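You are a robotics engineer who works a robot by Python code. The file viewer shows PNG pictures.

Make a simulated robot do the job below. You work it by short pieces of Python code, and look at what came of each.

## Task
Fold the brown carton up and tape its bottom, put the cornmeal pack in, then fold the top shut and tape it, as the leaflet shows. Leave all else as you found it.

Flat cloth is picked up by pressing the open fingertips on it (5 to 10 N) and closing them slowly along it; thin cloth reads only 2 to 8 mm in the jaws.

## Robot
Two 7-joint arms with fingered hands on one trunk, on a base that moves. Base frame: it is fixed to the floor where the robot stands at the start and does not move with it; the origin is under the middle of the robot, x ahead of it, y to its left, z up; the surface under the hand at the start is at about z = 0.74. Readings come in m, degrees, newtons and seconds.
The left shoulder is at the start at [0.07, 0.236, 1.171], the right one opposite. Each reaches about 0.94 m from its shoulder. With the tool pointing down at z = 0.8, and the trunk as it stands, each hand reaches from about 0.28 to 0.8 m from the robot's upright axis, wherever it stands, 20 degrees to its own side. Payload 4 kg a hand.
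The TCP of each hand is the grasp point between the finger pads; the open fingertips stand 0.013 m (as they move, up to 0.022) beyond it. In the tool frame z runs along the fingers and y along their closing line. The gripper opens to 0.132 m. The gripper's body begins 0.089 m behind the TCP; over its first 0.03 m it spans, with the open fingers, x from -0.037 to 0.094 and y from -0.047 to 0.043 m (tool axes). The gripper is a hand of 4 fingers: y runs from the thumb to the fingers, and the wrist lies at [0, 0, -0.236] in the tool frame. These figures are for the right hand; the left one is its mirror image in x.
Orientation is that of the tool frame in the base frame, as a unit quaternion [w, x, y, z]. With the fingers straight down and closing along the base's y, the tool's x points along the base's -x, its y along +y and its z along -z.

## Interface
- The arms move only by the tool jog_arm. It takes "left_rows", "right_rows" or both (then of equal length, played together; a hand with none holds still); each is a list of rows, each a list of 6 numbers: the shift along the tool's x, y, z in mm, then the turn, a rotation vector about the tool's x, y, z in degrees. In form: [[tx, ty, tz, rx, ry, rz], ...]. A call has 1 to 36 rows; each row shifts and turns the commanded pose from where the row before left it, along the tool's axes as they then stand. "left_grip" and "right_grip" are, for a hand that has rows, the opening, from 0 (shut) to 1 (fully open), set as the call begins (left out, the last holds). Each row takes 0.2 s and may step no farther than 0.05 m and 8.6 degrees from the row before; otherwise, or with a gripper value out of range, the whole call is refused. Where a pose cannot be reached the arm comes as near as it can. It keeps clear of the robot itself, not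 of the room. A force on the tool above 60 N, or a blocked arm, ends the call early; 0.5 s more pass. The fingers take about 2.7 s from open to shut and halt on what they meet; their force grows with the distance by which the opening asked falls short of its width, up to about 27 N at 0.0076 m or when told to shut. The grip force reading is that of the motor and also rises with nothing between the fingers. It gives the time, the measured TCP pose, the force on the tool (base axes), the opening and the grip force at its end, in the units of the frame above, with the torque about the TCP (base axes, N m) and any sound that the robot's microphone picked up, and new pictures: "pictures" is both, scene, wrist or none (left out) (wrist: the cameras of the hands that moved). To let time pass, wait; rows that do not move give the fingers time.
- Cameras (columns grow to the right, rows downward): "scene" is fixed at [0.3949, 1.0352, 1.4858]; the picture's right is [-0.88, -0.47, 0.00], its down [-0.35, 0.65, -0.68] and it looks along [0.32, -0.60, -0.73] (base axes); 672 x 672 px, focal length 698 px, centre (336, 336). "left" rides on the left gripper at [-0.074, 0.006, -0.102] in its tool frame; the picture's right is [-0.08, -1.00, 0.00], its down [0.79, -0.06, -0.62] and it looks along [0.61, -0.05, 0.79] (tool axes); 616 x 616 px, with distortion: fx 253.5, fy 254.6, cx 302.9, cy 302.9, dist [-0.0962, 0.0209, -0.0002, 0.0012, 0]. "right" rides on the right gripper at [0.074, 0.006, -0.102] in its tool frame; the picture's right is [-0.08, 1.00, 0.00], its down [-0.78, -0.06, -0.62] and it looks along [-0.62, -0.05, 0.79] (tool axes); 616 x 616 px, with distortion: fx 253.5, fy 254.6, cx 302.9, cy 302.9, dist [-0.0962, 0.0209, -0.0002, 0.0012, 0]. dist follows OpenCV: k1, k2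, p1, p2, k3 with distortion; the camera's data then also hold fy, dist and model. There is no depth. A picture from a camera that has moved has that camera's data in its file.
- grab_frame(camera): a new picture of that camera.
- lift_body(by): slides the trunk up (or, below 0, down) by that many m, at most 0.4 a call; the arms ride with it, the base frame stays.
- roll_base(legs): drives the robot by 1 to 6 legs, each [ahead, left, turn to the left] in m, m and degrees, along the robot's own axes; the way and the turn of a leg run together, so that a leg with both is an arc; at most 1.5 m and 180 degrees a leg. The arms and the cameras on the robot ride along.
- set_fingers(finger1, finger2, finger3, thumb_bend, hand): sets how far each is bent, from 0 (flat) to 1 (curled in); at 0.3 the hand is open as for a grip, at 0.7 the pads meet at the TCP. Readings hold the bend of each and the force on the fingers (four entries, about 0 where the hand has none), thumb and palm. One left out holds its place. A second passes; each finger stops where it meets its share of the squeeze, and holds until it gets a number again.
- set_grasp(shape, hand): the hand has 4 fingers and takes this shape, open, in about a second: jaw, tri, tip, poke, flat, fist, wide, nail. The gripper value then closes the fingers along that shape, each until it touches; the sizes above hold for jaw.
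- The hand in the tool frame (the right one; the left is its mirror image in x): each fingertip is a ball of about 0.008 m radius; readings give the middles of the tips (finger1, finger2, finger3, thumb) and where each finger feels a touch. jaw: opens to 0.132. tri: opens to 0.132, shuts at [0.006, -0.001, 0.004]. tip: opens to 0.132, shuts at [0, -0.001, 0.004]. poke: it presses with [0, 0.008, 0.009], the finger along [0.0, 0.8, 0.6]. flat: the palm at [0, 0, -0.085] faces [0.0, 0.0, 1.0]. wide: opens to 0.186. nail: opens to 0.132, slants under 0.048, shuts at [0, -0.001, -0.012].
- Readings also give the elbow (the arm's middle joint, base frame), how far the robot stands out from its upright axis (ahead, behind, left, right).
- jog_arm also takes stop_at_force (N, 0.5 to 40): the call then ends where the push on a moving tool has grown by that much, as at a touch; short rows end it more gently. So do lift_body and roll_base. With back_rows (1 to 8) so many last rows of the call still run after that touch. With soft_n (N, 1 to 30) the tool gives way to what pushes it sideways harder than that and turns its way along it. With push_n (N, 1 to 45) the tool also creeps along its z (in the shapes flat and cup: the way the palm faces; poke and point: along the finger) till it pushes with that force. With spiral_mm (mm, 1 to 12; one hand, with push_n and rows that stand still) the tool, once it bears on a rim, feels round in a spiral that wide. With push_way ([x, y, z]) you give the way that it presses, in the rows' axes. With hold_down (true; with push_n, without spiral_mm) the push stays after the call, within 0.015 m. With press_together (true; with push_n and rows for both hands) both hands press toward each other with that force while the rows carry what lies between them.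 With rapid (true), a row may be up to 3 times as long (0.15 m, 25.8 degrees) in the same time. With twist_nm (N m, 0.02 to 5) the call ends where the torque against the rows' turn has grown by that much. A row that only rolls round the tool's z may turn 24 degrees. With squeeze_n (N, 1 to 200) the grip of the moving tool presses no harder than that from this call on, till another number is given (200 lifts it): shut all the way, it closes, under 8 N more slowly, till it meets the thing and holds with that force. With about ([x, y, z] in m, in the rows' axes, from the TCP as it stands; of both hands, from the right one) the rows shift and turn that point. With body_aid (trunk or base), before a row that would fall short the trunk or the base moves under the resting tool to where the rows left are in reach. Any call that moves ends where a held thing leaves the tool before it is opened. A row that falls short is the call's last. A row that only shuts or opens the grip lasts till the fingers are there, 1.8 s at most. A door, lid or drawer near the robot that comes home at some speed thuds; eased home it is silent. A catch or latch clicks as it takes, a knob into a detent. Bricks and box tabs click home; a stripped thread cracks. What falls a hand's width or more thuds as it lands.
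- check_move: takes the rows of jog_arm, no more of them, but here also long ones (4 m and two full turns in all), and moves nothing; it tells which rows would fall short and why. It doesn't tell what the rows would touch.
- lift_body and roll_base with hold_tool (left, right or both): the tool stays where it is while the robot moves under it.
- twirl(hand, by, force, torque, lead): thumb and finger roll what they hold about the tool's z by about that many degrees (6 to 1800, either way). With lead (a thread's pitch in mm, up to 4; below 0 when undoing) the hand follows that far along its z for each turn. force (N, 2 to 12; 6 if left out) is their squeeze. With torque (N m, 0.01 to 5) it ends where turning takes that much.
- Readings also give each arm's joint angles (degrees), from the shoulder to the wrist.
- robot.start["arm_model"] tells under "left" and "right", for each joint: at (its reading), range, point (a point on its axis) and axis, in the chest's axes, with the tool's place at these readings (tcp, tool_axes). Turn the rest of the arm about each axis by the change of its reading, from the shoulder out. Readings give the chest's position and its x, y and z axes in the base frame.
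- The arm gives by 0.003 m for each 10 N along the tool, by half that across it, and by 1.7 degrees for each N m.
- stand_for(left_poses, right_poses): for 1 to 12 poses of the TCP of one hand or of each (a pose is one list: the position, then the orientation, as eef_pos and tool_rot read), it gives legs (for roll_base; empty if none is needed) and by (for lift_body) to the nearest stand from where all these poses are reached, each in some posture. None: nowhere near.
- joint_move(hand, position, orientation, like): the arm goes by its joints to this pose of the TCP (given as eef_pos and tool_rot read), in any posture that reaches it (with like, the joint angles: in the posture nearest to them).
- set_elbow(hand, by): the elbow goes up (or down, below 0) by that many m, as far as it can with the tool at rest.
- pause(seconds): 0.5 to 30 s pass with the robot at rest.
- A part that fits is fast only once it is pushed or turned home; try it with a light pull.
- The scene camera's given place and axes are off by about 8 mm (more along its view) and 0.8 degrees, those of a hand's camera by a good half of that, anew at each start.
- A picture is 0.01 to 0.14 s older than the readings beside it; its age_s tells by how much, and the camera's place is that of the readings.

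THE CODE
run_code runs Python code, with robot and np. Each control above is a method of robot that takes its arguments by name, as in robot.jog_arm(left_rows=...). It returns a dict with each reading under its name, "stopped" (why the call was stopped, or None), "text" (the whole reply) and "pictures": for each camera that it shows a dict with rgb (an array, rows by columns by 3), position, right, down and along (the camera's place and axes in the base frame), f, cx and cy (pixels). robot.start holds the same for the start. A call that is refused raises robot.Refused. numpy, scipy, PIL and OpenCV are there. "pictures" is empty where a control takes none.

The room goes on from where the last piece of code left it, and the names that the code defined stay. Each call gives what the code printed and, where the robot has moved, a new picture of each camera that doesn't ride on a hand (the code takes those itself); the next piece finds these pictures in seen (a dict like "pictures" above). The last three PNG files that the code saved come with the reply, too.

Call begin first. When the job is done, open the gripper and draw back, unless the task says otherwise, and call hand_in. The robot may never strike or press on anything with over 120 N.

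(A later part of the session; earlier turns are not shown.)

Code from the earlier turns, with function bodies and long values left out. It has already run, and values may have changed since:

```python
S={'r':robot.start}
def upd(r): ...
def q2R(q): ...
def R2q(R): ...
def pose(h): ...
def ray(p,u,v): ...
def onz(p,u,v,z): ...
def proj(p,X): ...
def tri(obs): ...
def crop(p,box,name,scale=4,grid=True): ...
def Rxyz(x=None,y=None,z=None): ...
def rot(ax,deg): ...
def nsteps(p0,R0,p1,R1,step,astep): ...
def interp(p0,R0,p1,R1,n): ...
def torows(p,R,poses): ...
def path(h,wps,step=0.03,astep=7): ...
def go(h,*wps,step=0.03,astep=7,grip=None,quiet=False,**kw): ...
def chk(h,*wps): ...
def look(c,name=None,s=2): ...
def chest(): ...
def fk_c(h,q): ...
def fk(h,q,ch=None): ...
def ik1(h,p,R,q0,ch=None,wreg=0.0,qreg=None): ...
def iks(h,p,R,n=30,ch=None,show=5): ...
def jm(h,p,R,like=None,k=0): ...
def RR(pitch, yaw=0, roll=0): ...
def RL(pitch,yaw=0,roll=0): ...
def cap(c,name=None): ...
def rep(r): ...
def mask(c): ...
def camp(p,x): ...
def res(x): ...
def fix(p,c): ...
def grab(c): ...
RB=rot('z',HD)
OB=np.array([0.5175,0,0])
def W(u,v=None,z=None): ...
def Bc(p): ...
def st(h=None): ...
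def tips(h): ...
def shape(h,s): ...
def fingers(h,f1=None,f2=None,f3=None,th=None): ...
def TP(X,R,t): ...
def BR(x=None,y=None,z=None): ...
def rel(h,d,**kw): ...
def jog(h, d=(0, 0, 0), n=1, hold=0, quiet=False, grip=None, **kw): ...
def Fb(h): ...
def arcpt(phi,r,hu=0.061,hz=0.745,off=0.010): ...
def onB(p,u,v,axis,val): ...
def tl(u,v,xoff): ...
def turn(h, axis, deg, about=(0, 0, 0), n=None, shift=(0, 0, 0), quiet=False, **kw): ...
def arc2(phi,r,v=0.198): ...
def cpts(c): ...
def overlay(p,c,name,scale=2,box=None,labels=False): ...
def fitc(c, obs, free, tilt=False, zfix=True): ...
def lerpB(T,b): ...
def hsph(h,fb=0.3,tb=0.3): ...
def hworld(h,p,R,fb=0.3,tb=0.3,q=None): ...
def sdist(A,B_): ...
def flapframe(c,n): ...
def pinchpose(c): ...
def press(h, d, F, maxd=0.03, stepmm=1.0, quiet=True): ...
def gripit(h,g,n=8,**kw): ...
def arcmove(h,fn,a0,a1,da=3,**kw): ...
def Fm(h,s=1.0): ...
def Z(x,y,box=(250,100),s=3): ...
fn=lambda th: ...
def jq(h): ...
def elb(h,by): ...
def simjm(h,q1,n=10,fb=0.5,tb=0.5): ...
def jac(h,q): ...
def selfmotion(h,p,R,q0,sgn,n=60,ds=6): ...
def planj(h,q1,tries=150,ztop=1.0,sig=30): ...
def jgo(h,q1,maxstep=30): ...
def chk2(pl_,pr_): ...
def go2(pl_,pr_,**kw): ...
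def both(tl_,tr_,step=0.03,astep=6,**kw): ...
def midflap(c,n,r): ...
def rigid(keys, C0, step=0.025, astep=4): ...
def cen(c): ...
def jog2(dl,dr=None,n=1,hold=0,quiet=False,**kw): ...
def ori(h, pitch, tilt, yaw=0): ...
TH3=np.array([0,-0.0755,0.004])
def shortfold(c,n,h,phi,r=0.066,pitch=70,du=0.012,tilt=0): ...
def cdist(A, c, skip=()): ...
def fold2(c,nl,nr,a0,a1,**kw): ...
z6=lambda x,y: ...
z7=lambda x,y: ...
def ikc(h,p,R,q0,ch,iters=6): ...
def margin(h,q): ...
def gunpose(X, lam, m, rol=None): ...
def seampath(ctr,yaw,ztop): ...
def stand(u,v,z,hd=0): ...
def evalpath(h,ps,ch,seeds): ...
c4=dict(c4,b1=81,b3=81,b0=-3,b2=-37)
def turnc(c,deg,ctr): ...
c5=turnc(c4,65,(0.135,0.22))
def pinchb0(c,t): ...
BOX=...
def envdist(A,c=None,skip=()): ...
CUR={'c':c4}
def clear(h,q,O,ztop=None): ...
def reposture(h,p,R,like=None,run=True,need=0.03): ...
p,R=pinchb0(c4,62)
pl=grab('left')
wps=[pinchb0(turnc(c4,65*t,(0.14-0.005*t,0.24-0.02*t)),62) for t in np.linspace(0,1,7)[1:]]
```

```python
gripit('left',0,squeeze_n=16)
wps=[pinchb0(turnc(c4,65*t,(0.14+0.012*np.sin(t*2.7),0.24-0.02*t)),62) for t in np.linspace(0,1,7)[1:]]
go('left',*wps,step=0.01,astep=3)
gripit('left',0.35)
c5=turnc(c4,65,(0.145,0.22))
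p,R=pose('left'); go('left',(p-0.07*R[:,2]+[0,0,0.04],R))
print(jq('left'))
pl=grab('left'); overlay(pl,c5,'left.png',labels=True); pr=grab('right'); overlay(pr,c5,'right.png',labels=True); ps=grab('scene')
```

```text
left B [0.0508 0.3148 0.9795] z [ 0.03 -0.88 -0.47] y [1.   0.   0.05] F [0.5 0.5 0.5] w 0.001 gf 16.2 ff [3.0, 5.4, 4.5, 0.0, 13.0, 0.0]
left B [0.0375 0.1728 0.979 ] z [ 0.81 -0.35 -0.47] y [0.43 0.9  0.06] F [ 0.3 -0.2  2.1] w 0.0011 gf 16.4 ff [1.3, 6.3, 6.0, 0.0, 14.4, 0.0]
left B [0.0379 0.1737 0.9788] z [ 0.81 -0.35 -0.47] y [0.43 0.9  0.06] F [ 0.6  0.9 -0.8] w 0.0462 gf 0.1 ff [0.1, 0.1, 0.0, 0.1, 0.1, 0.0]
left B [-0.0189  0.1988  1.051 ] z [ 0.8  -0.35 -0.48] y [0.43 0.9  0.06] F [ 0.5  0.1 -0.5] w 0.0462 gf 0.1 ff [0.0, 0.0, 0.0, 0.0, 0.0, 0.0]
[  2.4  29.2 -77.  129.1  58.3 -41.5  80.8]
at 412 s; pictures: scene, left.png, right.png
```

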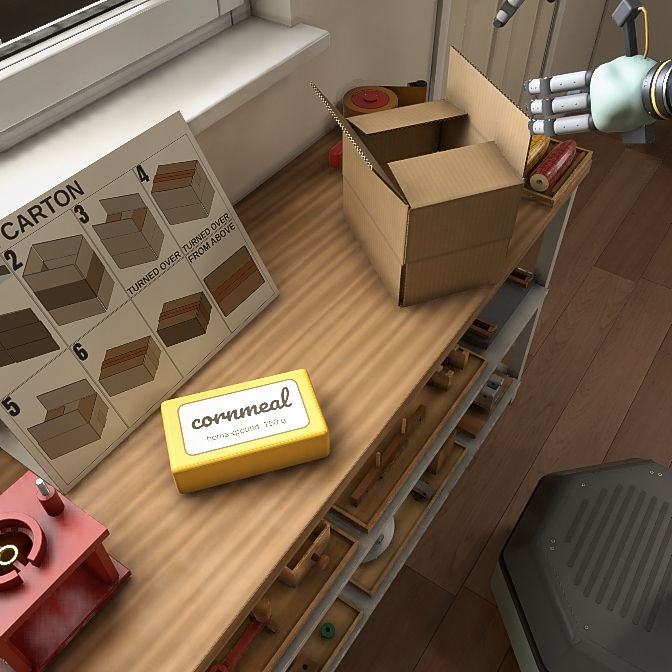

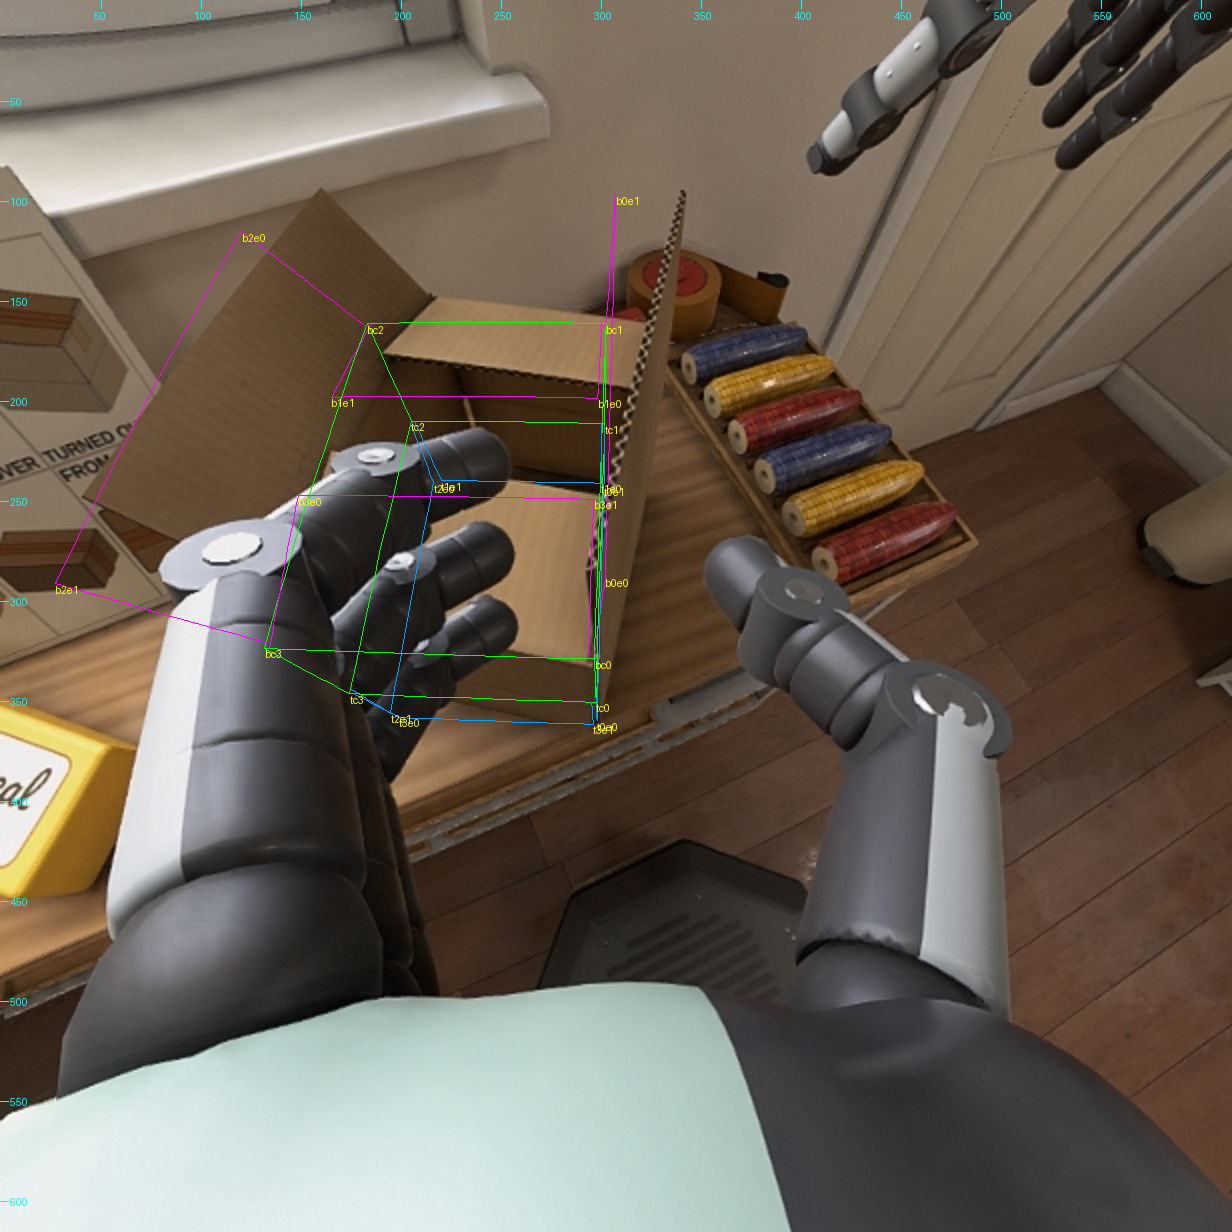

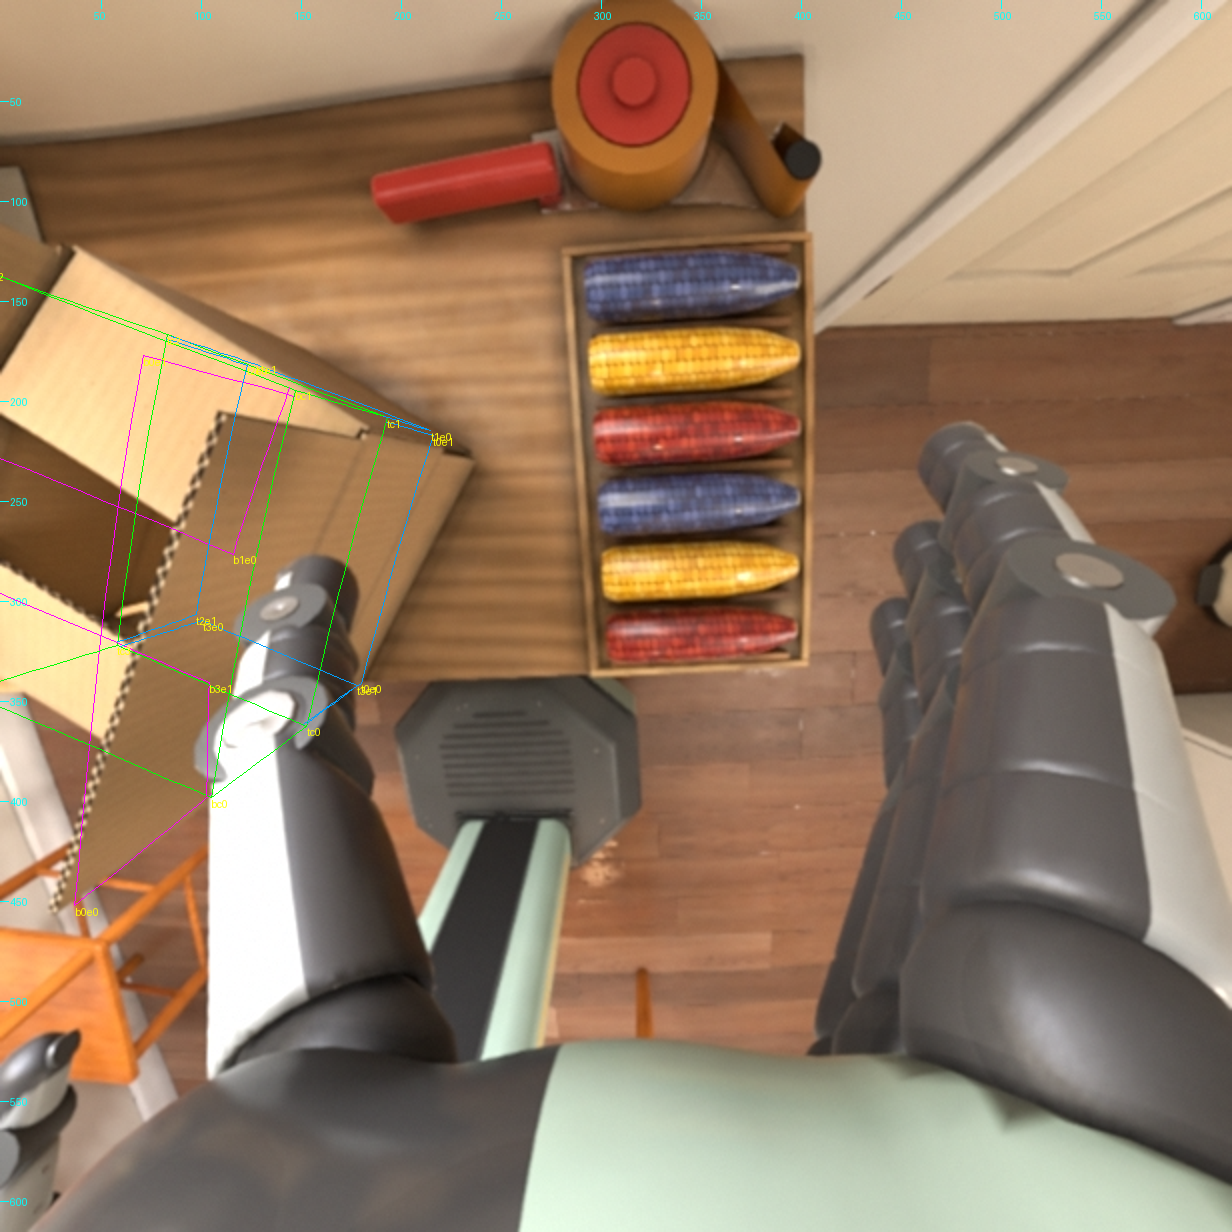

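```python
crop(ps,(290,30,550,320),'a.png',4)
obs=[(pl,'b2e0',160.5,94.5),(pl,'b2e1',41,249),(pl,'b0e1',341,95),(pl,'b0e0',295,283),(pl,'bc2',216,147),(pl,'b1e1',191,176),(pl,'bc0',298,333),
(pr,'bc2',35,122),(pr,'bc1',182,216),(pr,'b0e1',110,206),(pr,'b0e0',27,455),(pr,'t0e1',237,229),(pr,'t2e0',72,302) ,
(ps,'t3e0',402,305),(ps,'bc3',409,206),(ps,'bc0',526,181),(ps,'b0e1',451,46),(ps,'b2e0',311,83),(ps,'b0e0',531,120),(ps,'b3e0',388,163),(ps,'b3e1',492,141)]
del obs[12]
c6=fitc(turnc(c4,56,(0.15,0.2)),obs,['th','b0','b2','b1','b3','H','W'],zfix=False)
print(cen(c6),np.degrees(np.arctan2(*(-c6['R'][1::-1,0]))))
overlay(pl,c6,'left.png'); overlay(ps,c6,'a.png',4,(290,30,550,320))
```

```text
res [0.2 2.6 0.3 2.4 1.4 0.6 4.2 2.3 1.7 4.  3.8 0.6 0.3 1.5 1.7 1.7 1.  5.9 0.4 2.4]
o [-0.0019  0.1937  0.8317] x [ 0.8173 -0.5762 -0.    ] z [ 0. -0.  1.] {'th': 89.8396, 'b0': 1.5105, 'b2': -39.1269, 'b1': 78.6892, 'b3': 80.1994, 'H': 0.0965, 'W': 0.1716}
[0.1462 0.1944 0.88  ] 144.81655158235318
at 412 s; pictures: left.png, a.png
```

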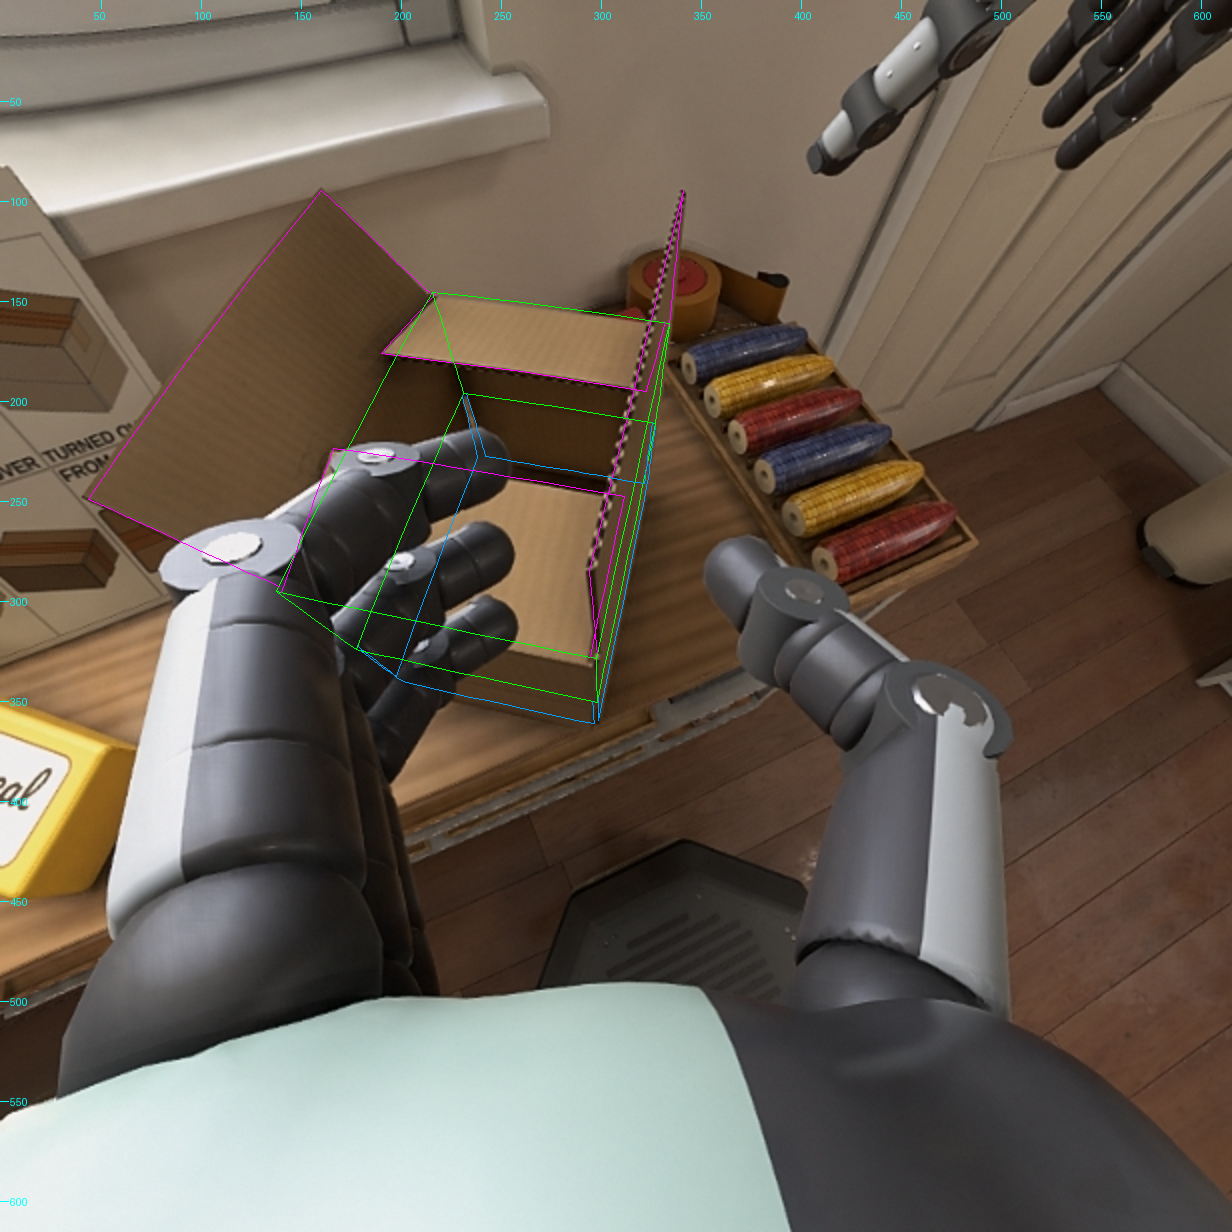

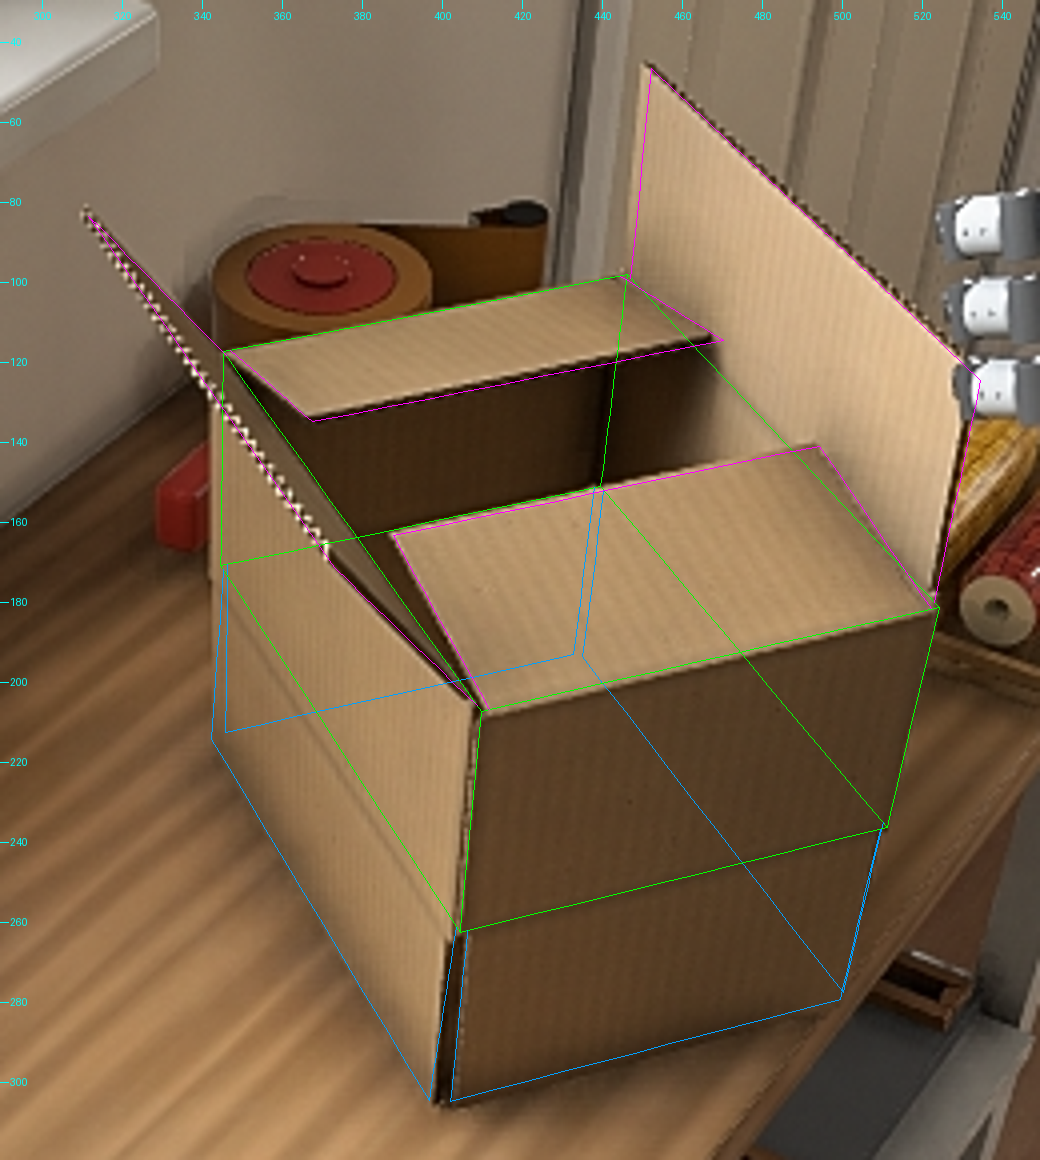

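```python
CUR['c']=c6
def longfold(c,n,h,phi,r=0.060,pitch=50,s=0.0):
    cc=dict(c); cc[n]=phi; r0_,d,f,no=flapframe(cc,n); q=cpts(cc)
    ax=c['R'][:,0]*np.sign(c['R'][0,0]); yaw=np.degrees(np.arctan2(ax[1],ax[0]))
    X=(q[n+'r0']+q[n+'r1'])/2+f*r+no*0.011+ax*s
    return TP(X,(RL if h=='left' else RR)(pitch,yaw),TH3)
def up(P,dz): return (P[0]+[0,0,dz],P[1])
A0=longfold(c6,'b2','left',-58); B0=longfold(c6,'b0','right',-20,r=0.04)
print(Bc(A0[0]),Bc(B0[0]))
chk('left',(W(0.05,0.30,1.08),RL(40,-30)),up(A0,0.10),A0,*[longfold(c6,'b2','left',a) for a in (-20,20,60,90)])
chk('right',up(B0,0.08),B0,*[longfold(c6,'b0','right',a) for a in (0,30,60,90)])
for a in (-58,-39,0,45,90):
    cc=dict(c6,b2=max(a,-39),b0=max(a,0)); HL=hworld('left',*longfold(c6,'b2','left',a)); HR=hworld('right',*longfold(c6,'b0','right',max(a,0)))
    print(a,envdist(HL,cc,('b2',)),cdist(HL,cc),envdist(HR,cc,('b0',)),sdist(HL,HR))
```

```text
[0.2699 0.3739 0.9537] [0.0371 0.0445 0.9651]
8 rows: every row is in reach
left fingertips at the last pose, as now bent (base frame): [[0.787, 0.262, 0.954], [0.774, 0.274, 0.938], [0.761, 0.286, 0.924], [0.731, 0.227, 0.941]]
7 rows: right hand would fall short: row 6, 7 (row 6: the arm would meet the other arm; short by 0.004 m and 0.0 degrees; another posture of the arm reaches the last pose; with body_aid the robot looks for a place from which the rows are in reach)
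right fingertips at the last pose, as now bent (base frame): [[0.584, 0.034, 0.952], [0.57, 0.045, 0.937], [0.557, 0.057, 0.922], [0.67, 0.158, 0.939]]
-58 (0.042, 'leaflet', 0) (0.008, 'b2', 33) (0.049, 'b1', 27) (0.225, 27, 27)
-39 (0.051, 'w2', 27) (-0.008, 'b2', 31) (0.049, 'b1', 27) (0.213, 27, 27)
0 (0.048, 'b1', 27) (0.001, 'b2', 27) (0.049, 'b1', 27) (0.177, 27, 27)
45 (0.04, 'b1', 27) (0.001, 'b2', 27) (0.04, 'b1', 27) (0.085, 27, 27)
90 (0.014, 'b3', 31) (0.001, 'b2', 27) (0.014, 'b3', 31) (0.035, 27, 27)
at 412 s; pictures: scene
```

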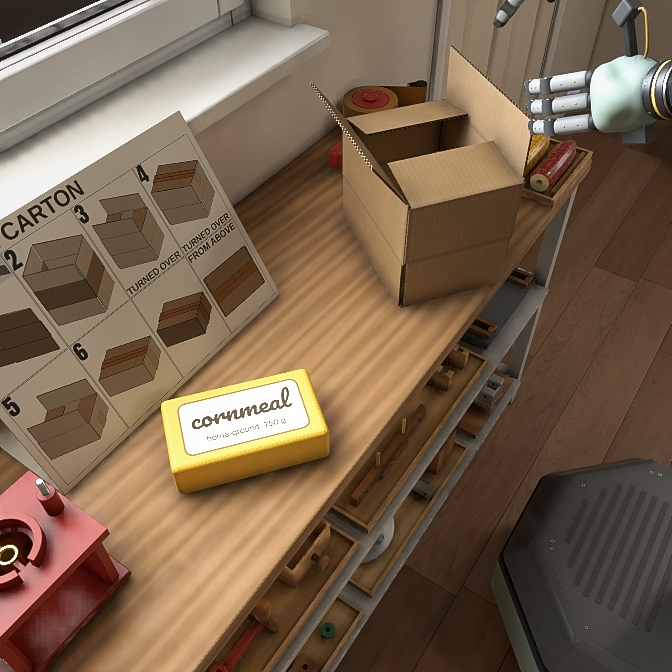

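```python
wy=c6['R'][:,1]
def sh(P,d): return (P[0]+RB@np.array(d,float),P[1])
go('left',(W(0.05,0.30,1.09),RL(40,-30)),sh(A0,0.025*wy+[0,0,0.11]),grip=1)
upd(robot.pause(seconds=1))
go('left',sh(A0,0.025*wy),A0,step=0.015,stop_at_force=3)
go('right',up(B0,0.09),quiet=True); go('right',B0,step=0.015,stop_at_force=3)
def fold3(c,L0,L1,R0,R1,nl='b2',nr='b0',n=None):
    n=n or int(np.ceil(max(abs(L1[0]-L0[0]),abs(R1[0]-R0[0]))/4)); T=np.linspace(0,1,n+1)
    f=lambda a,b,t:[x+(y-x)*t for x,y in zip(a,b)]
    rl=[longfold(c,nl,'left',*f(L0,L1,t)) for t in T]; rr=[longfold(c,nr,'right',*f(R0,R1,t)) for t in T]
    r=upd(robot.jog_arm(left_rows=torows(*rl[0],rl[1:])+[[0]*6]*2,right_rows=torows(*rr[0],rr[1:])+[[0]*6]*2)); rep(r)
    print(L1,R1,Fb('left').round(1),Fb('right').round(1),S['r']['left_finger forces'][4],S['r']['right_finger forces'][4]); return r
fold3(c6,(-58,.06),(-48,.06),(-20,.04),(0,.04))
fold3(c6,(-48,.06),(-28,.06),(0,.04),(10,.04))
fold3(c6,(-28,.06),(-5,.06),(10,.04),(14,.04))
pl=grab('left'); overlay(pl,dict(c6,b2=-2,b0=14),'left.png')
```

```text
left B [0.2838 0.3954 1.0634] z [ 0.52 -0.37 -0.77] y [ 0.58  0.82 -0.  ] F [-1.3 -0.8  0.7] w 0.1308 gf 0.1 ff [0.0, 0.1, 0.0, 0.1, 0.1, 0.0]
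left B [0.2691 0.3729 0.9547] z [ 0.53 -0.37 -0.76] y [0.57 0.82 0.  ] F [-0.4  0.1 -1.2] w 0.1308 gf 0.1 ff [0.0, 0.1, 0.1, 0.0, 0.0, 0.0]
right B [0.0373 0.0439 0.9667] z [ 0.52 -0.37 -0.77] y [-0.58 -0.82  0.  ] F [ 0.4  0.3 -0.2] w 0.1316 gf 0.0 ff [0.0, 0.0, 0.1, 0.0, 0.0, 0.0]
(-48, 0.06) (0, 0.04) [-0.2  0.3 -0.9] [-0.  -0.6 -0.6] 0.3 0.0
(-28, 0.06) (10, 0.04) [1.2 2.  0.7] [-0.9 -1.  -0.9] 2.4 2.3
(-5, 0.06) (14, 0.04) [2.1 2.9 0.3] [-2.7 -3.8 -0.2] 4.0 4.2
at 434 s; pictures: scene, left.png
```

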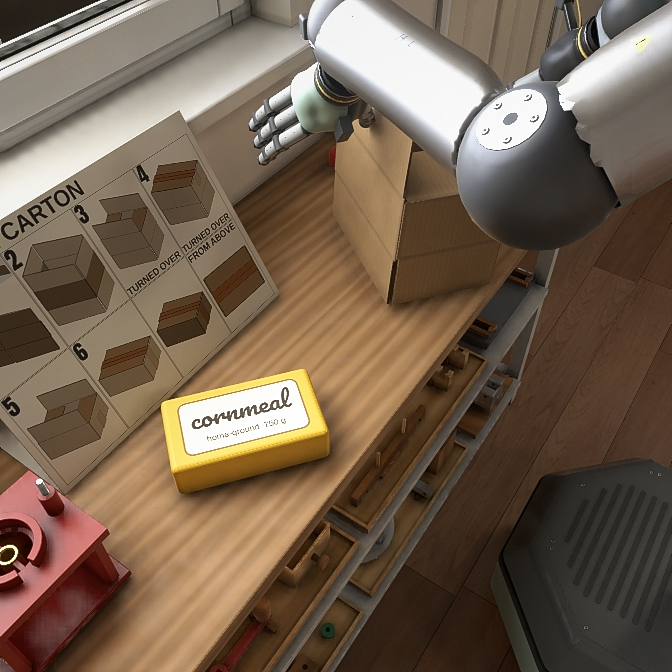

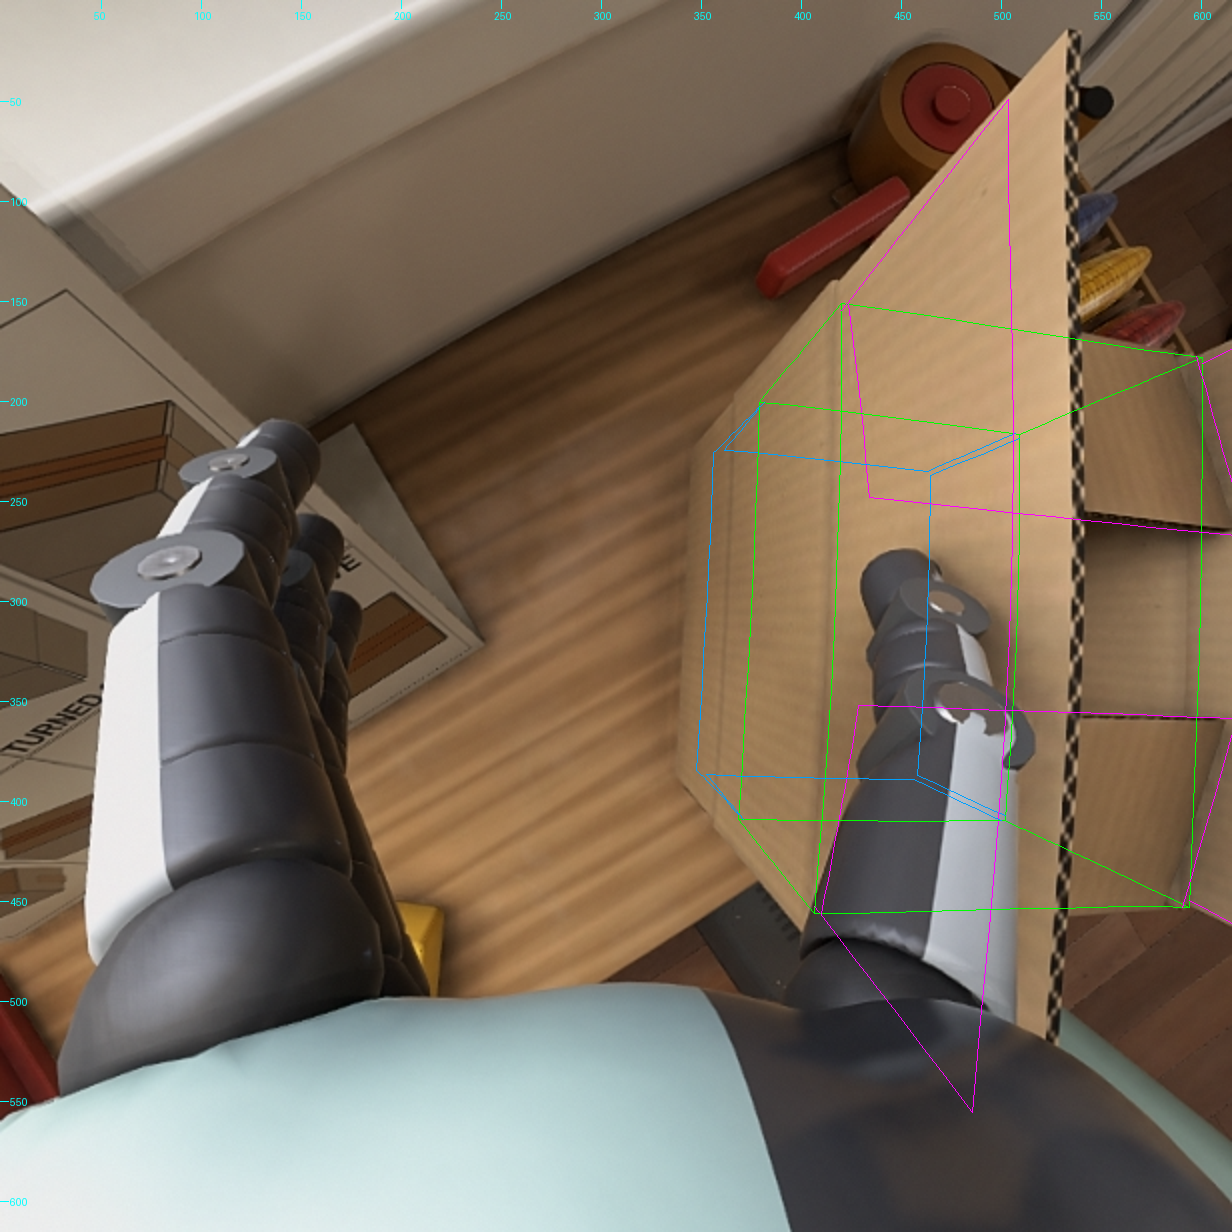

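```python
fold3(c6,(-5,.06),(-38,.06),(14,.04),(-15,.04))
fold3(c6,(-38,.06),(-38,.06),(-15,.04),(-15,.06),n=3)
pl=grab('left'); overlay(pl,dict(c6,b2=-20,b0=0),'left.png'); pr=grab('right'); overlay(pr,dict(c6,b2=-20,b0=0),'right.png')
```

```text
(-38, 0.06) (-15, 0.04) [-0.5  1.2  1.3] [-0.1 -0.   0. ] 0.1 0.0
(-38, 0.06) (-15, 0.06) [-0.8  0.8  0.9] [-0.2  0.8  0.8] 0.0 0.1
at 438 s; pictures: scene, left.png, right.png
```

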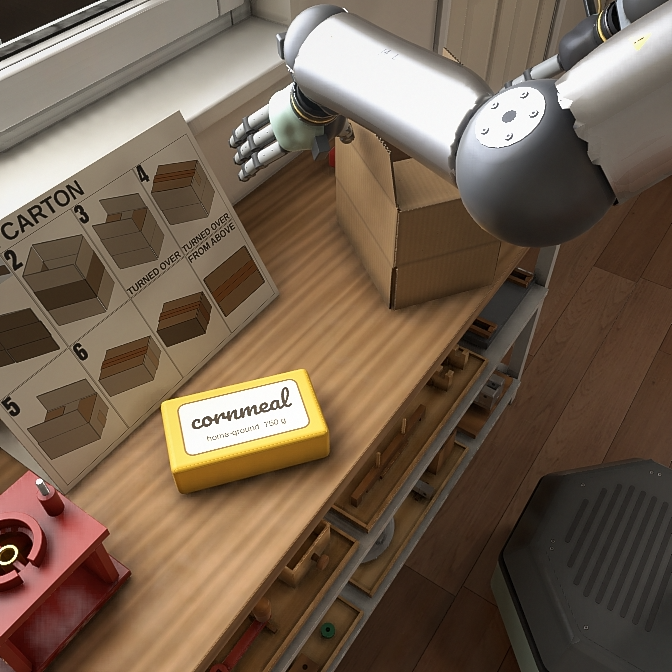

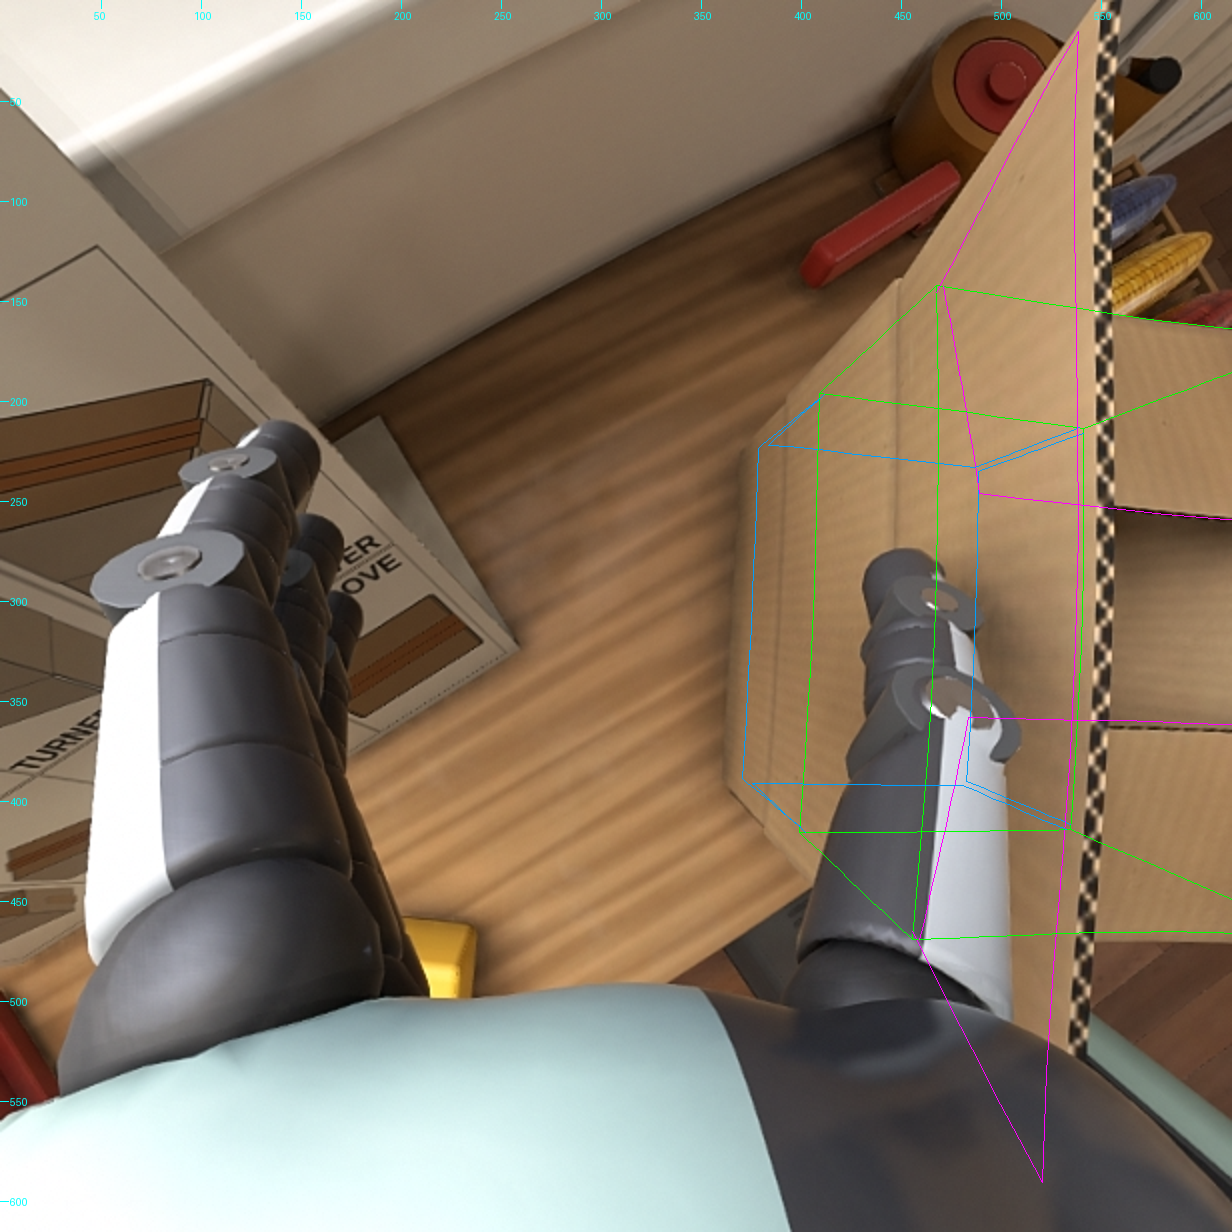

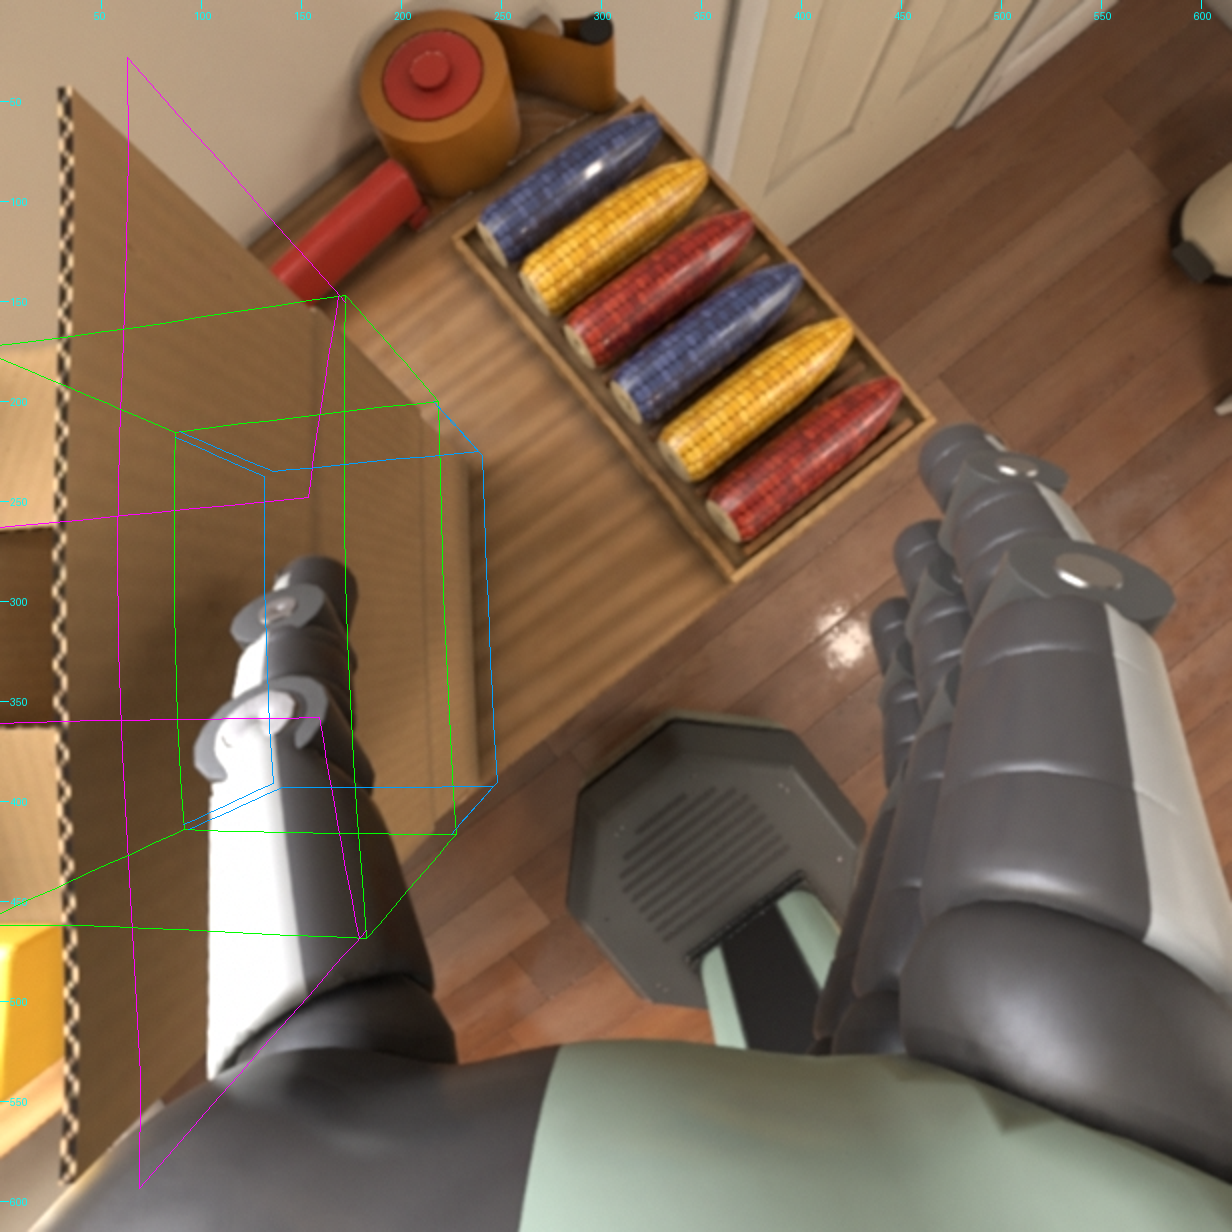

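```python
obs=[(pl,'bc2',450,139),(pl,'t2e0',373,225),(pl,'t2e1',364,394),(pl,'tc2',393,202),(pl,'tc3',383,415),(pl,'b2e1',539,526),(pr,'bc1',158,153),(pr,'t0e1',234,223),(pr,'t0e0',239,391),(pr,'b0e1',32,44),(pr,'b0e0',33,592),(pr,'tc1',209,205),(pr,'tc0',217,415)]
c7=fitc(dict(c6,b2=-10),obs,['b0','b2'],zfix=True); print(cen(c7))
def toarc(c,L,R_): return both(longfold(c,'b2','left',*L),longfold(c,'b0','right',*R_),step=0.008,astep=2)
toarc(c7,(-18,.06),(-10,.06))
fold3(c7,(-18,.06),(10,.06),(-10,.06),(14,.06))
fold3(c7,(10,.06),(45,.06),(14,.06),(45,.06))
pl=grab('left'); overlay(pl,dict(c7,b2=45,b0=45),'left.png'); pr=grab('right'); overlay(pr,dict(c7,b2=45,b0=45),'right.png')
```

```text
res [ 3.8  3.9  6.5  6.7  3.1 73.5  1.   6.6  0.3  1.5  1.5  1.5  2.1]
o [0.005  0.2061 0.8291] x [ 0.8146 -0.5801 -0.    ] z [0.0001 0.0001 1.    ] {'b0': 3.1335, 'b2': -6.8282}
[0.1531 0.206  0.8773]
left B [0.2611 0.3617 0.9834] z [ 0.52 -0.38 -0.77] y [ 0.58  0.81 -0.01] F [ 0.5  0.6 -0.1] w 0.1318 gf 0.1 ff [0.0, 0.0, 0.0, 0.0, 0.0, 0.0]
right B [0.0434 0.0613 0.9847] z [ 0.53 -0.37 -0.76] y [-0.58 -0.82 -0.  ] F [-0.4  0.8  0.2] w 0.1316 gf 0.1 ff [0.0, 0.1, 0.1, 0.1, 0.0, 0.1]
(10, 0.06) (14, 0.06) [ 3.9  5.1 -0.4] [-3.9 -4.5 -0.6] 6.4 6.4
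(45, 0.06) (45, 0.06) [24.8 41.9 15.2] [-30.  -37.3  31.6] 50.2 52.7
at 444 s; pictures: scene, left.png, right.png
```

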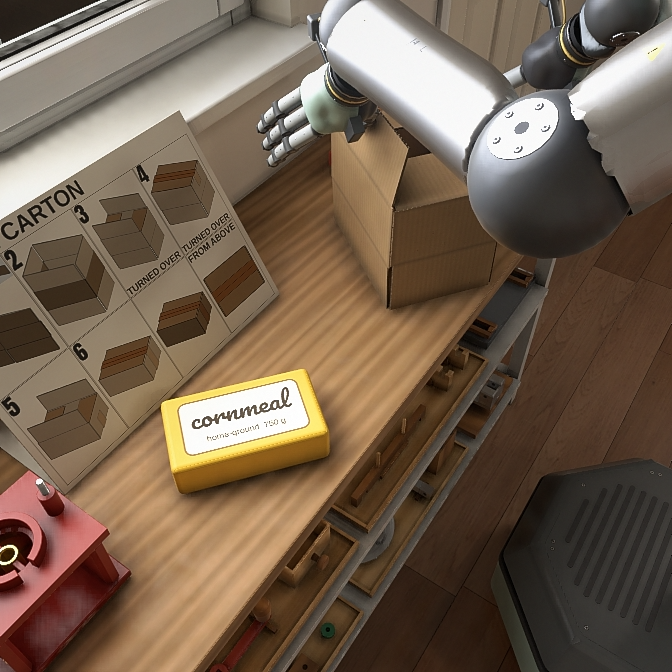

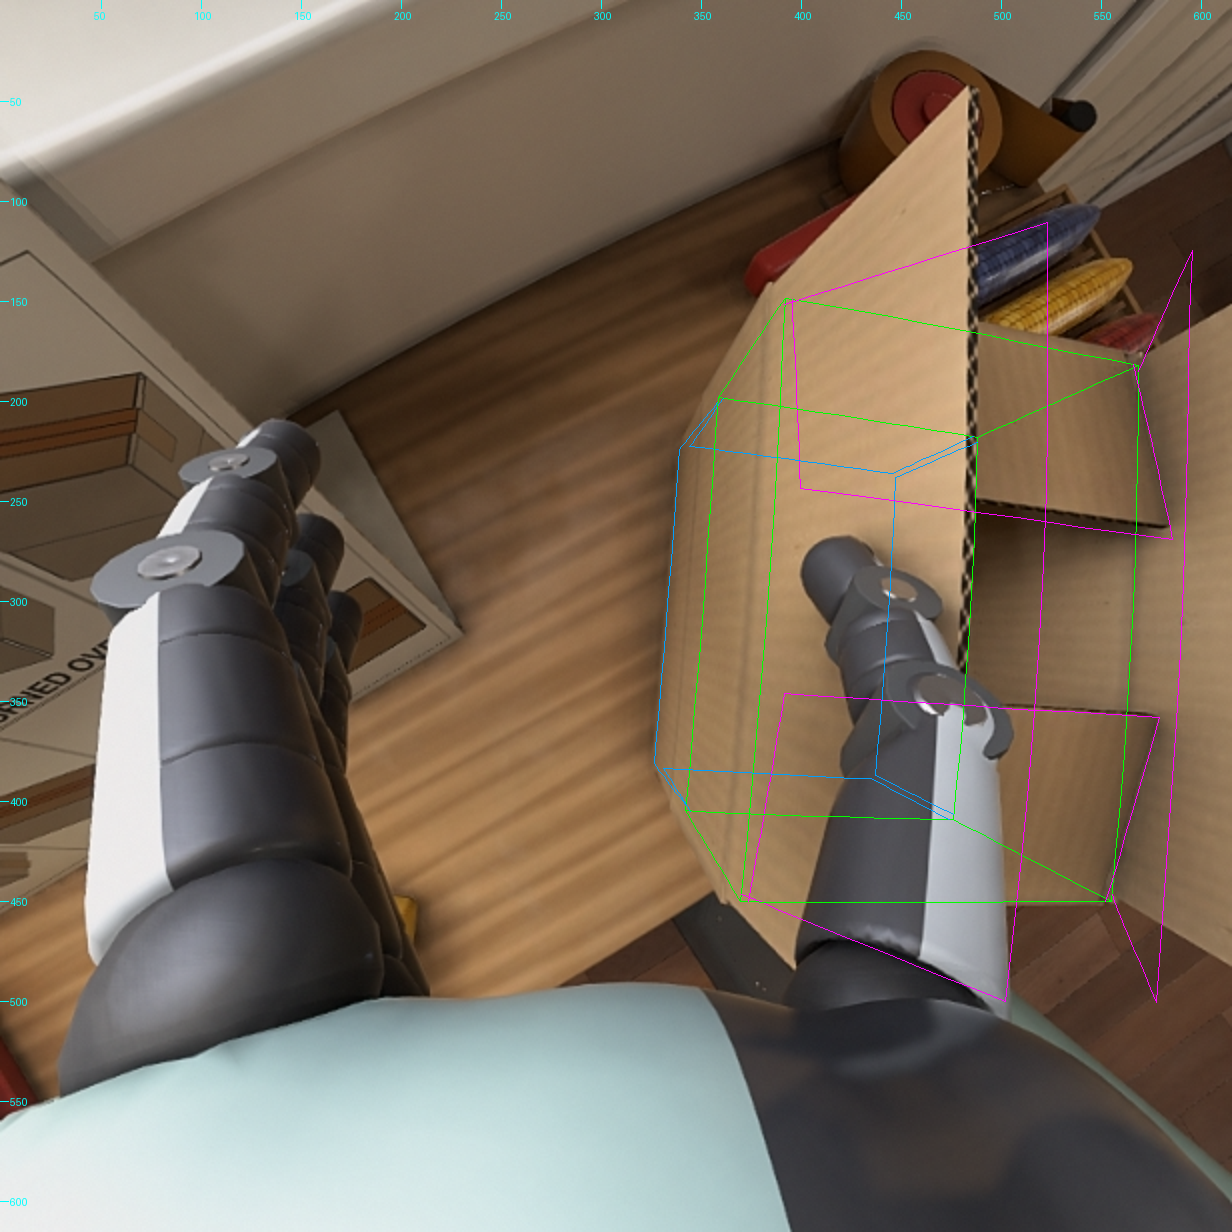

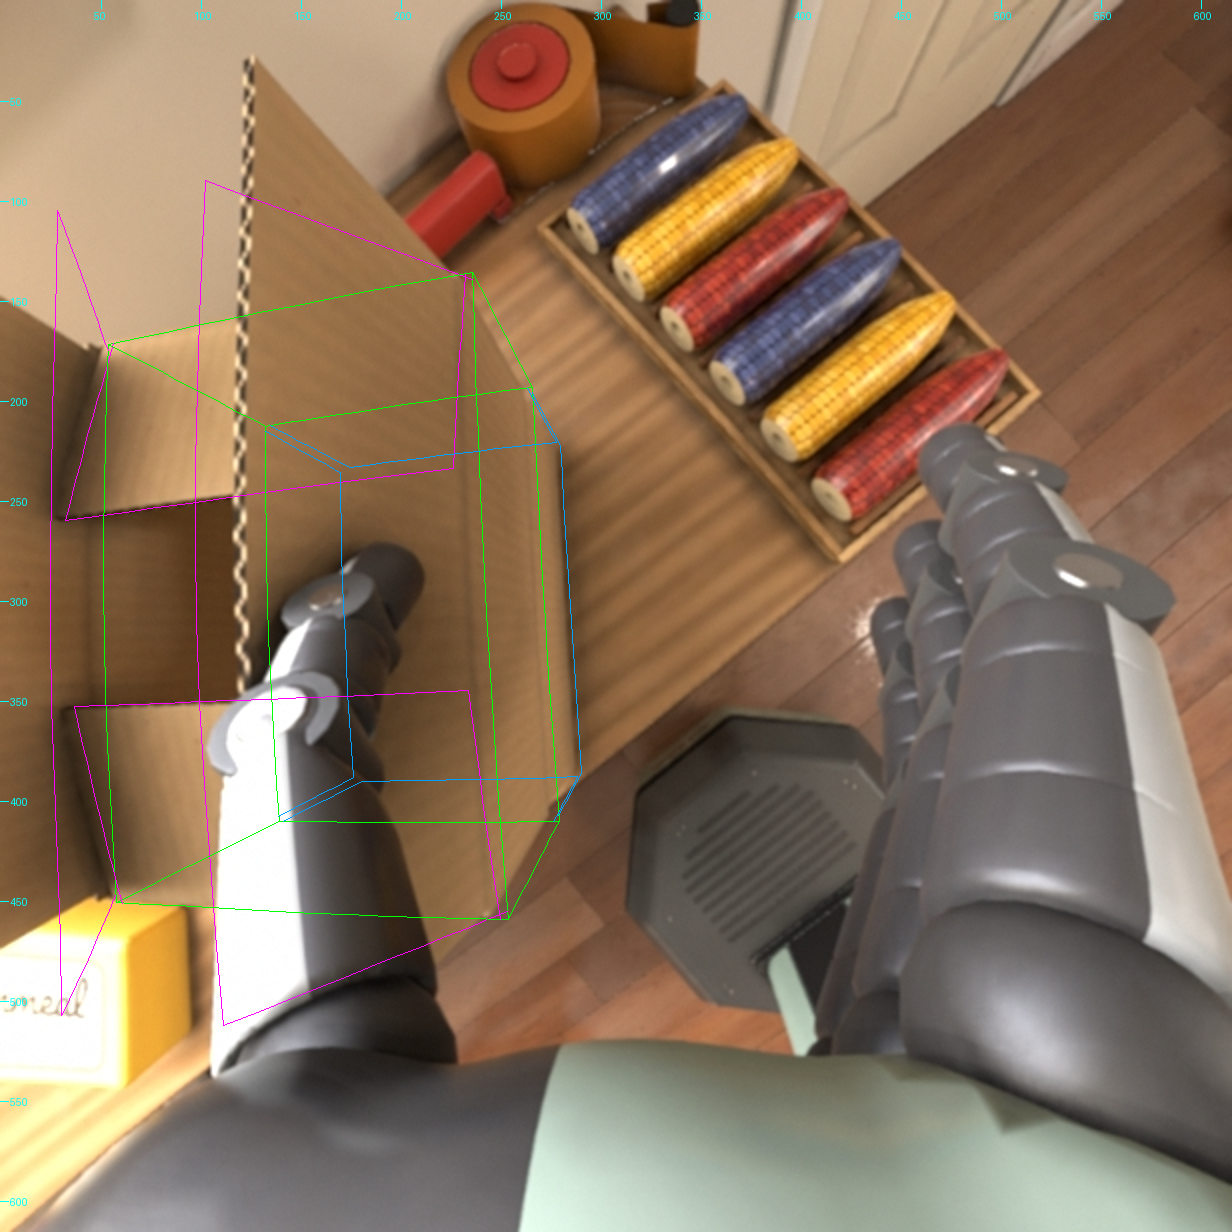

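```python
fold3(c7,(45,.06),(-15,.06),(45,.06),(-15,.06))
pl=grab('left'); overlay(pl,dict(c7,b2=0,b0=0),'left.png'); pr=grab('right'); overlay(pr,dict(c7,b2=0,b0=0),'right.png'); st()
```

```text
(-15, 0.06) (-15, 0.06) [ 0.1 -0.3 -0.6] [-1.1  0.4  0.1] 0.1 0.0
left B [0.2601 0.359  0.9842] z [ 0.52 -0.38 -0.77] y [ 0.58  0.81 -0.01] F [ 0.1 -0.3 -0.6] w 0.1319 gf 0.1 ff [0.0, 0.0, 0.1, 0.0, 0.1, 0.0]
right B [0.0403 0.0561 0.9828] z [ 0.53 -0.38 -0.76] y [-0.58 -0.81  0.  ] F [-1.1  0.4  0.1] w 0.1318 gf 0.1 ff [0.0, 0.1, 0.1, 0.0, 0.0, 0.0]
at 448 s; pictures: scene, left.png, right.png
```

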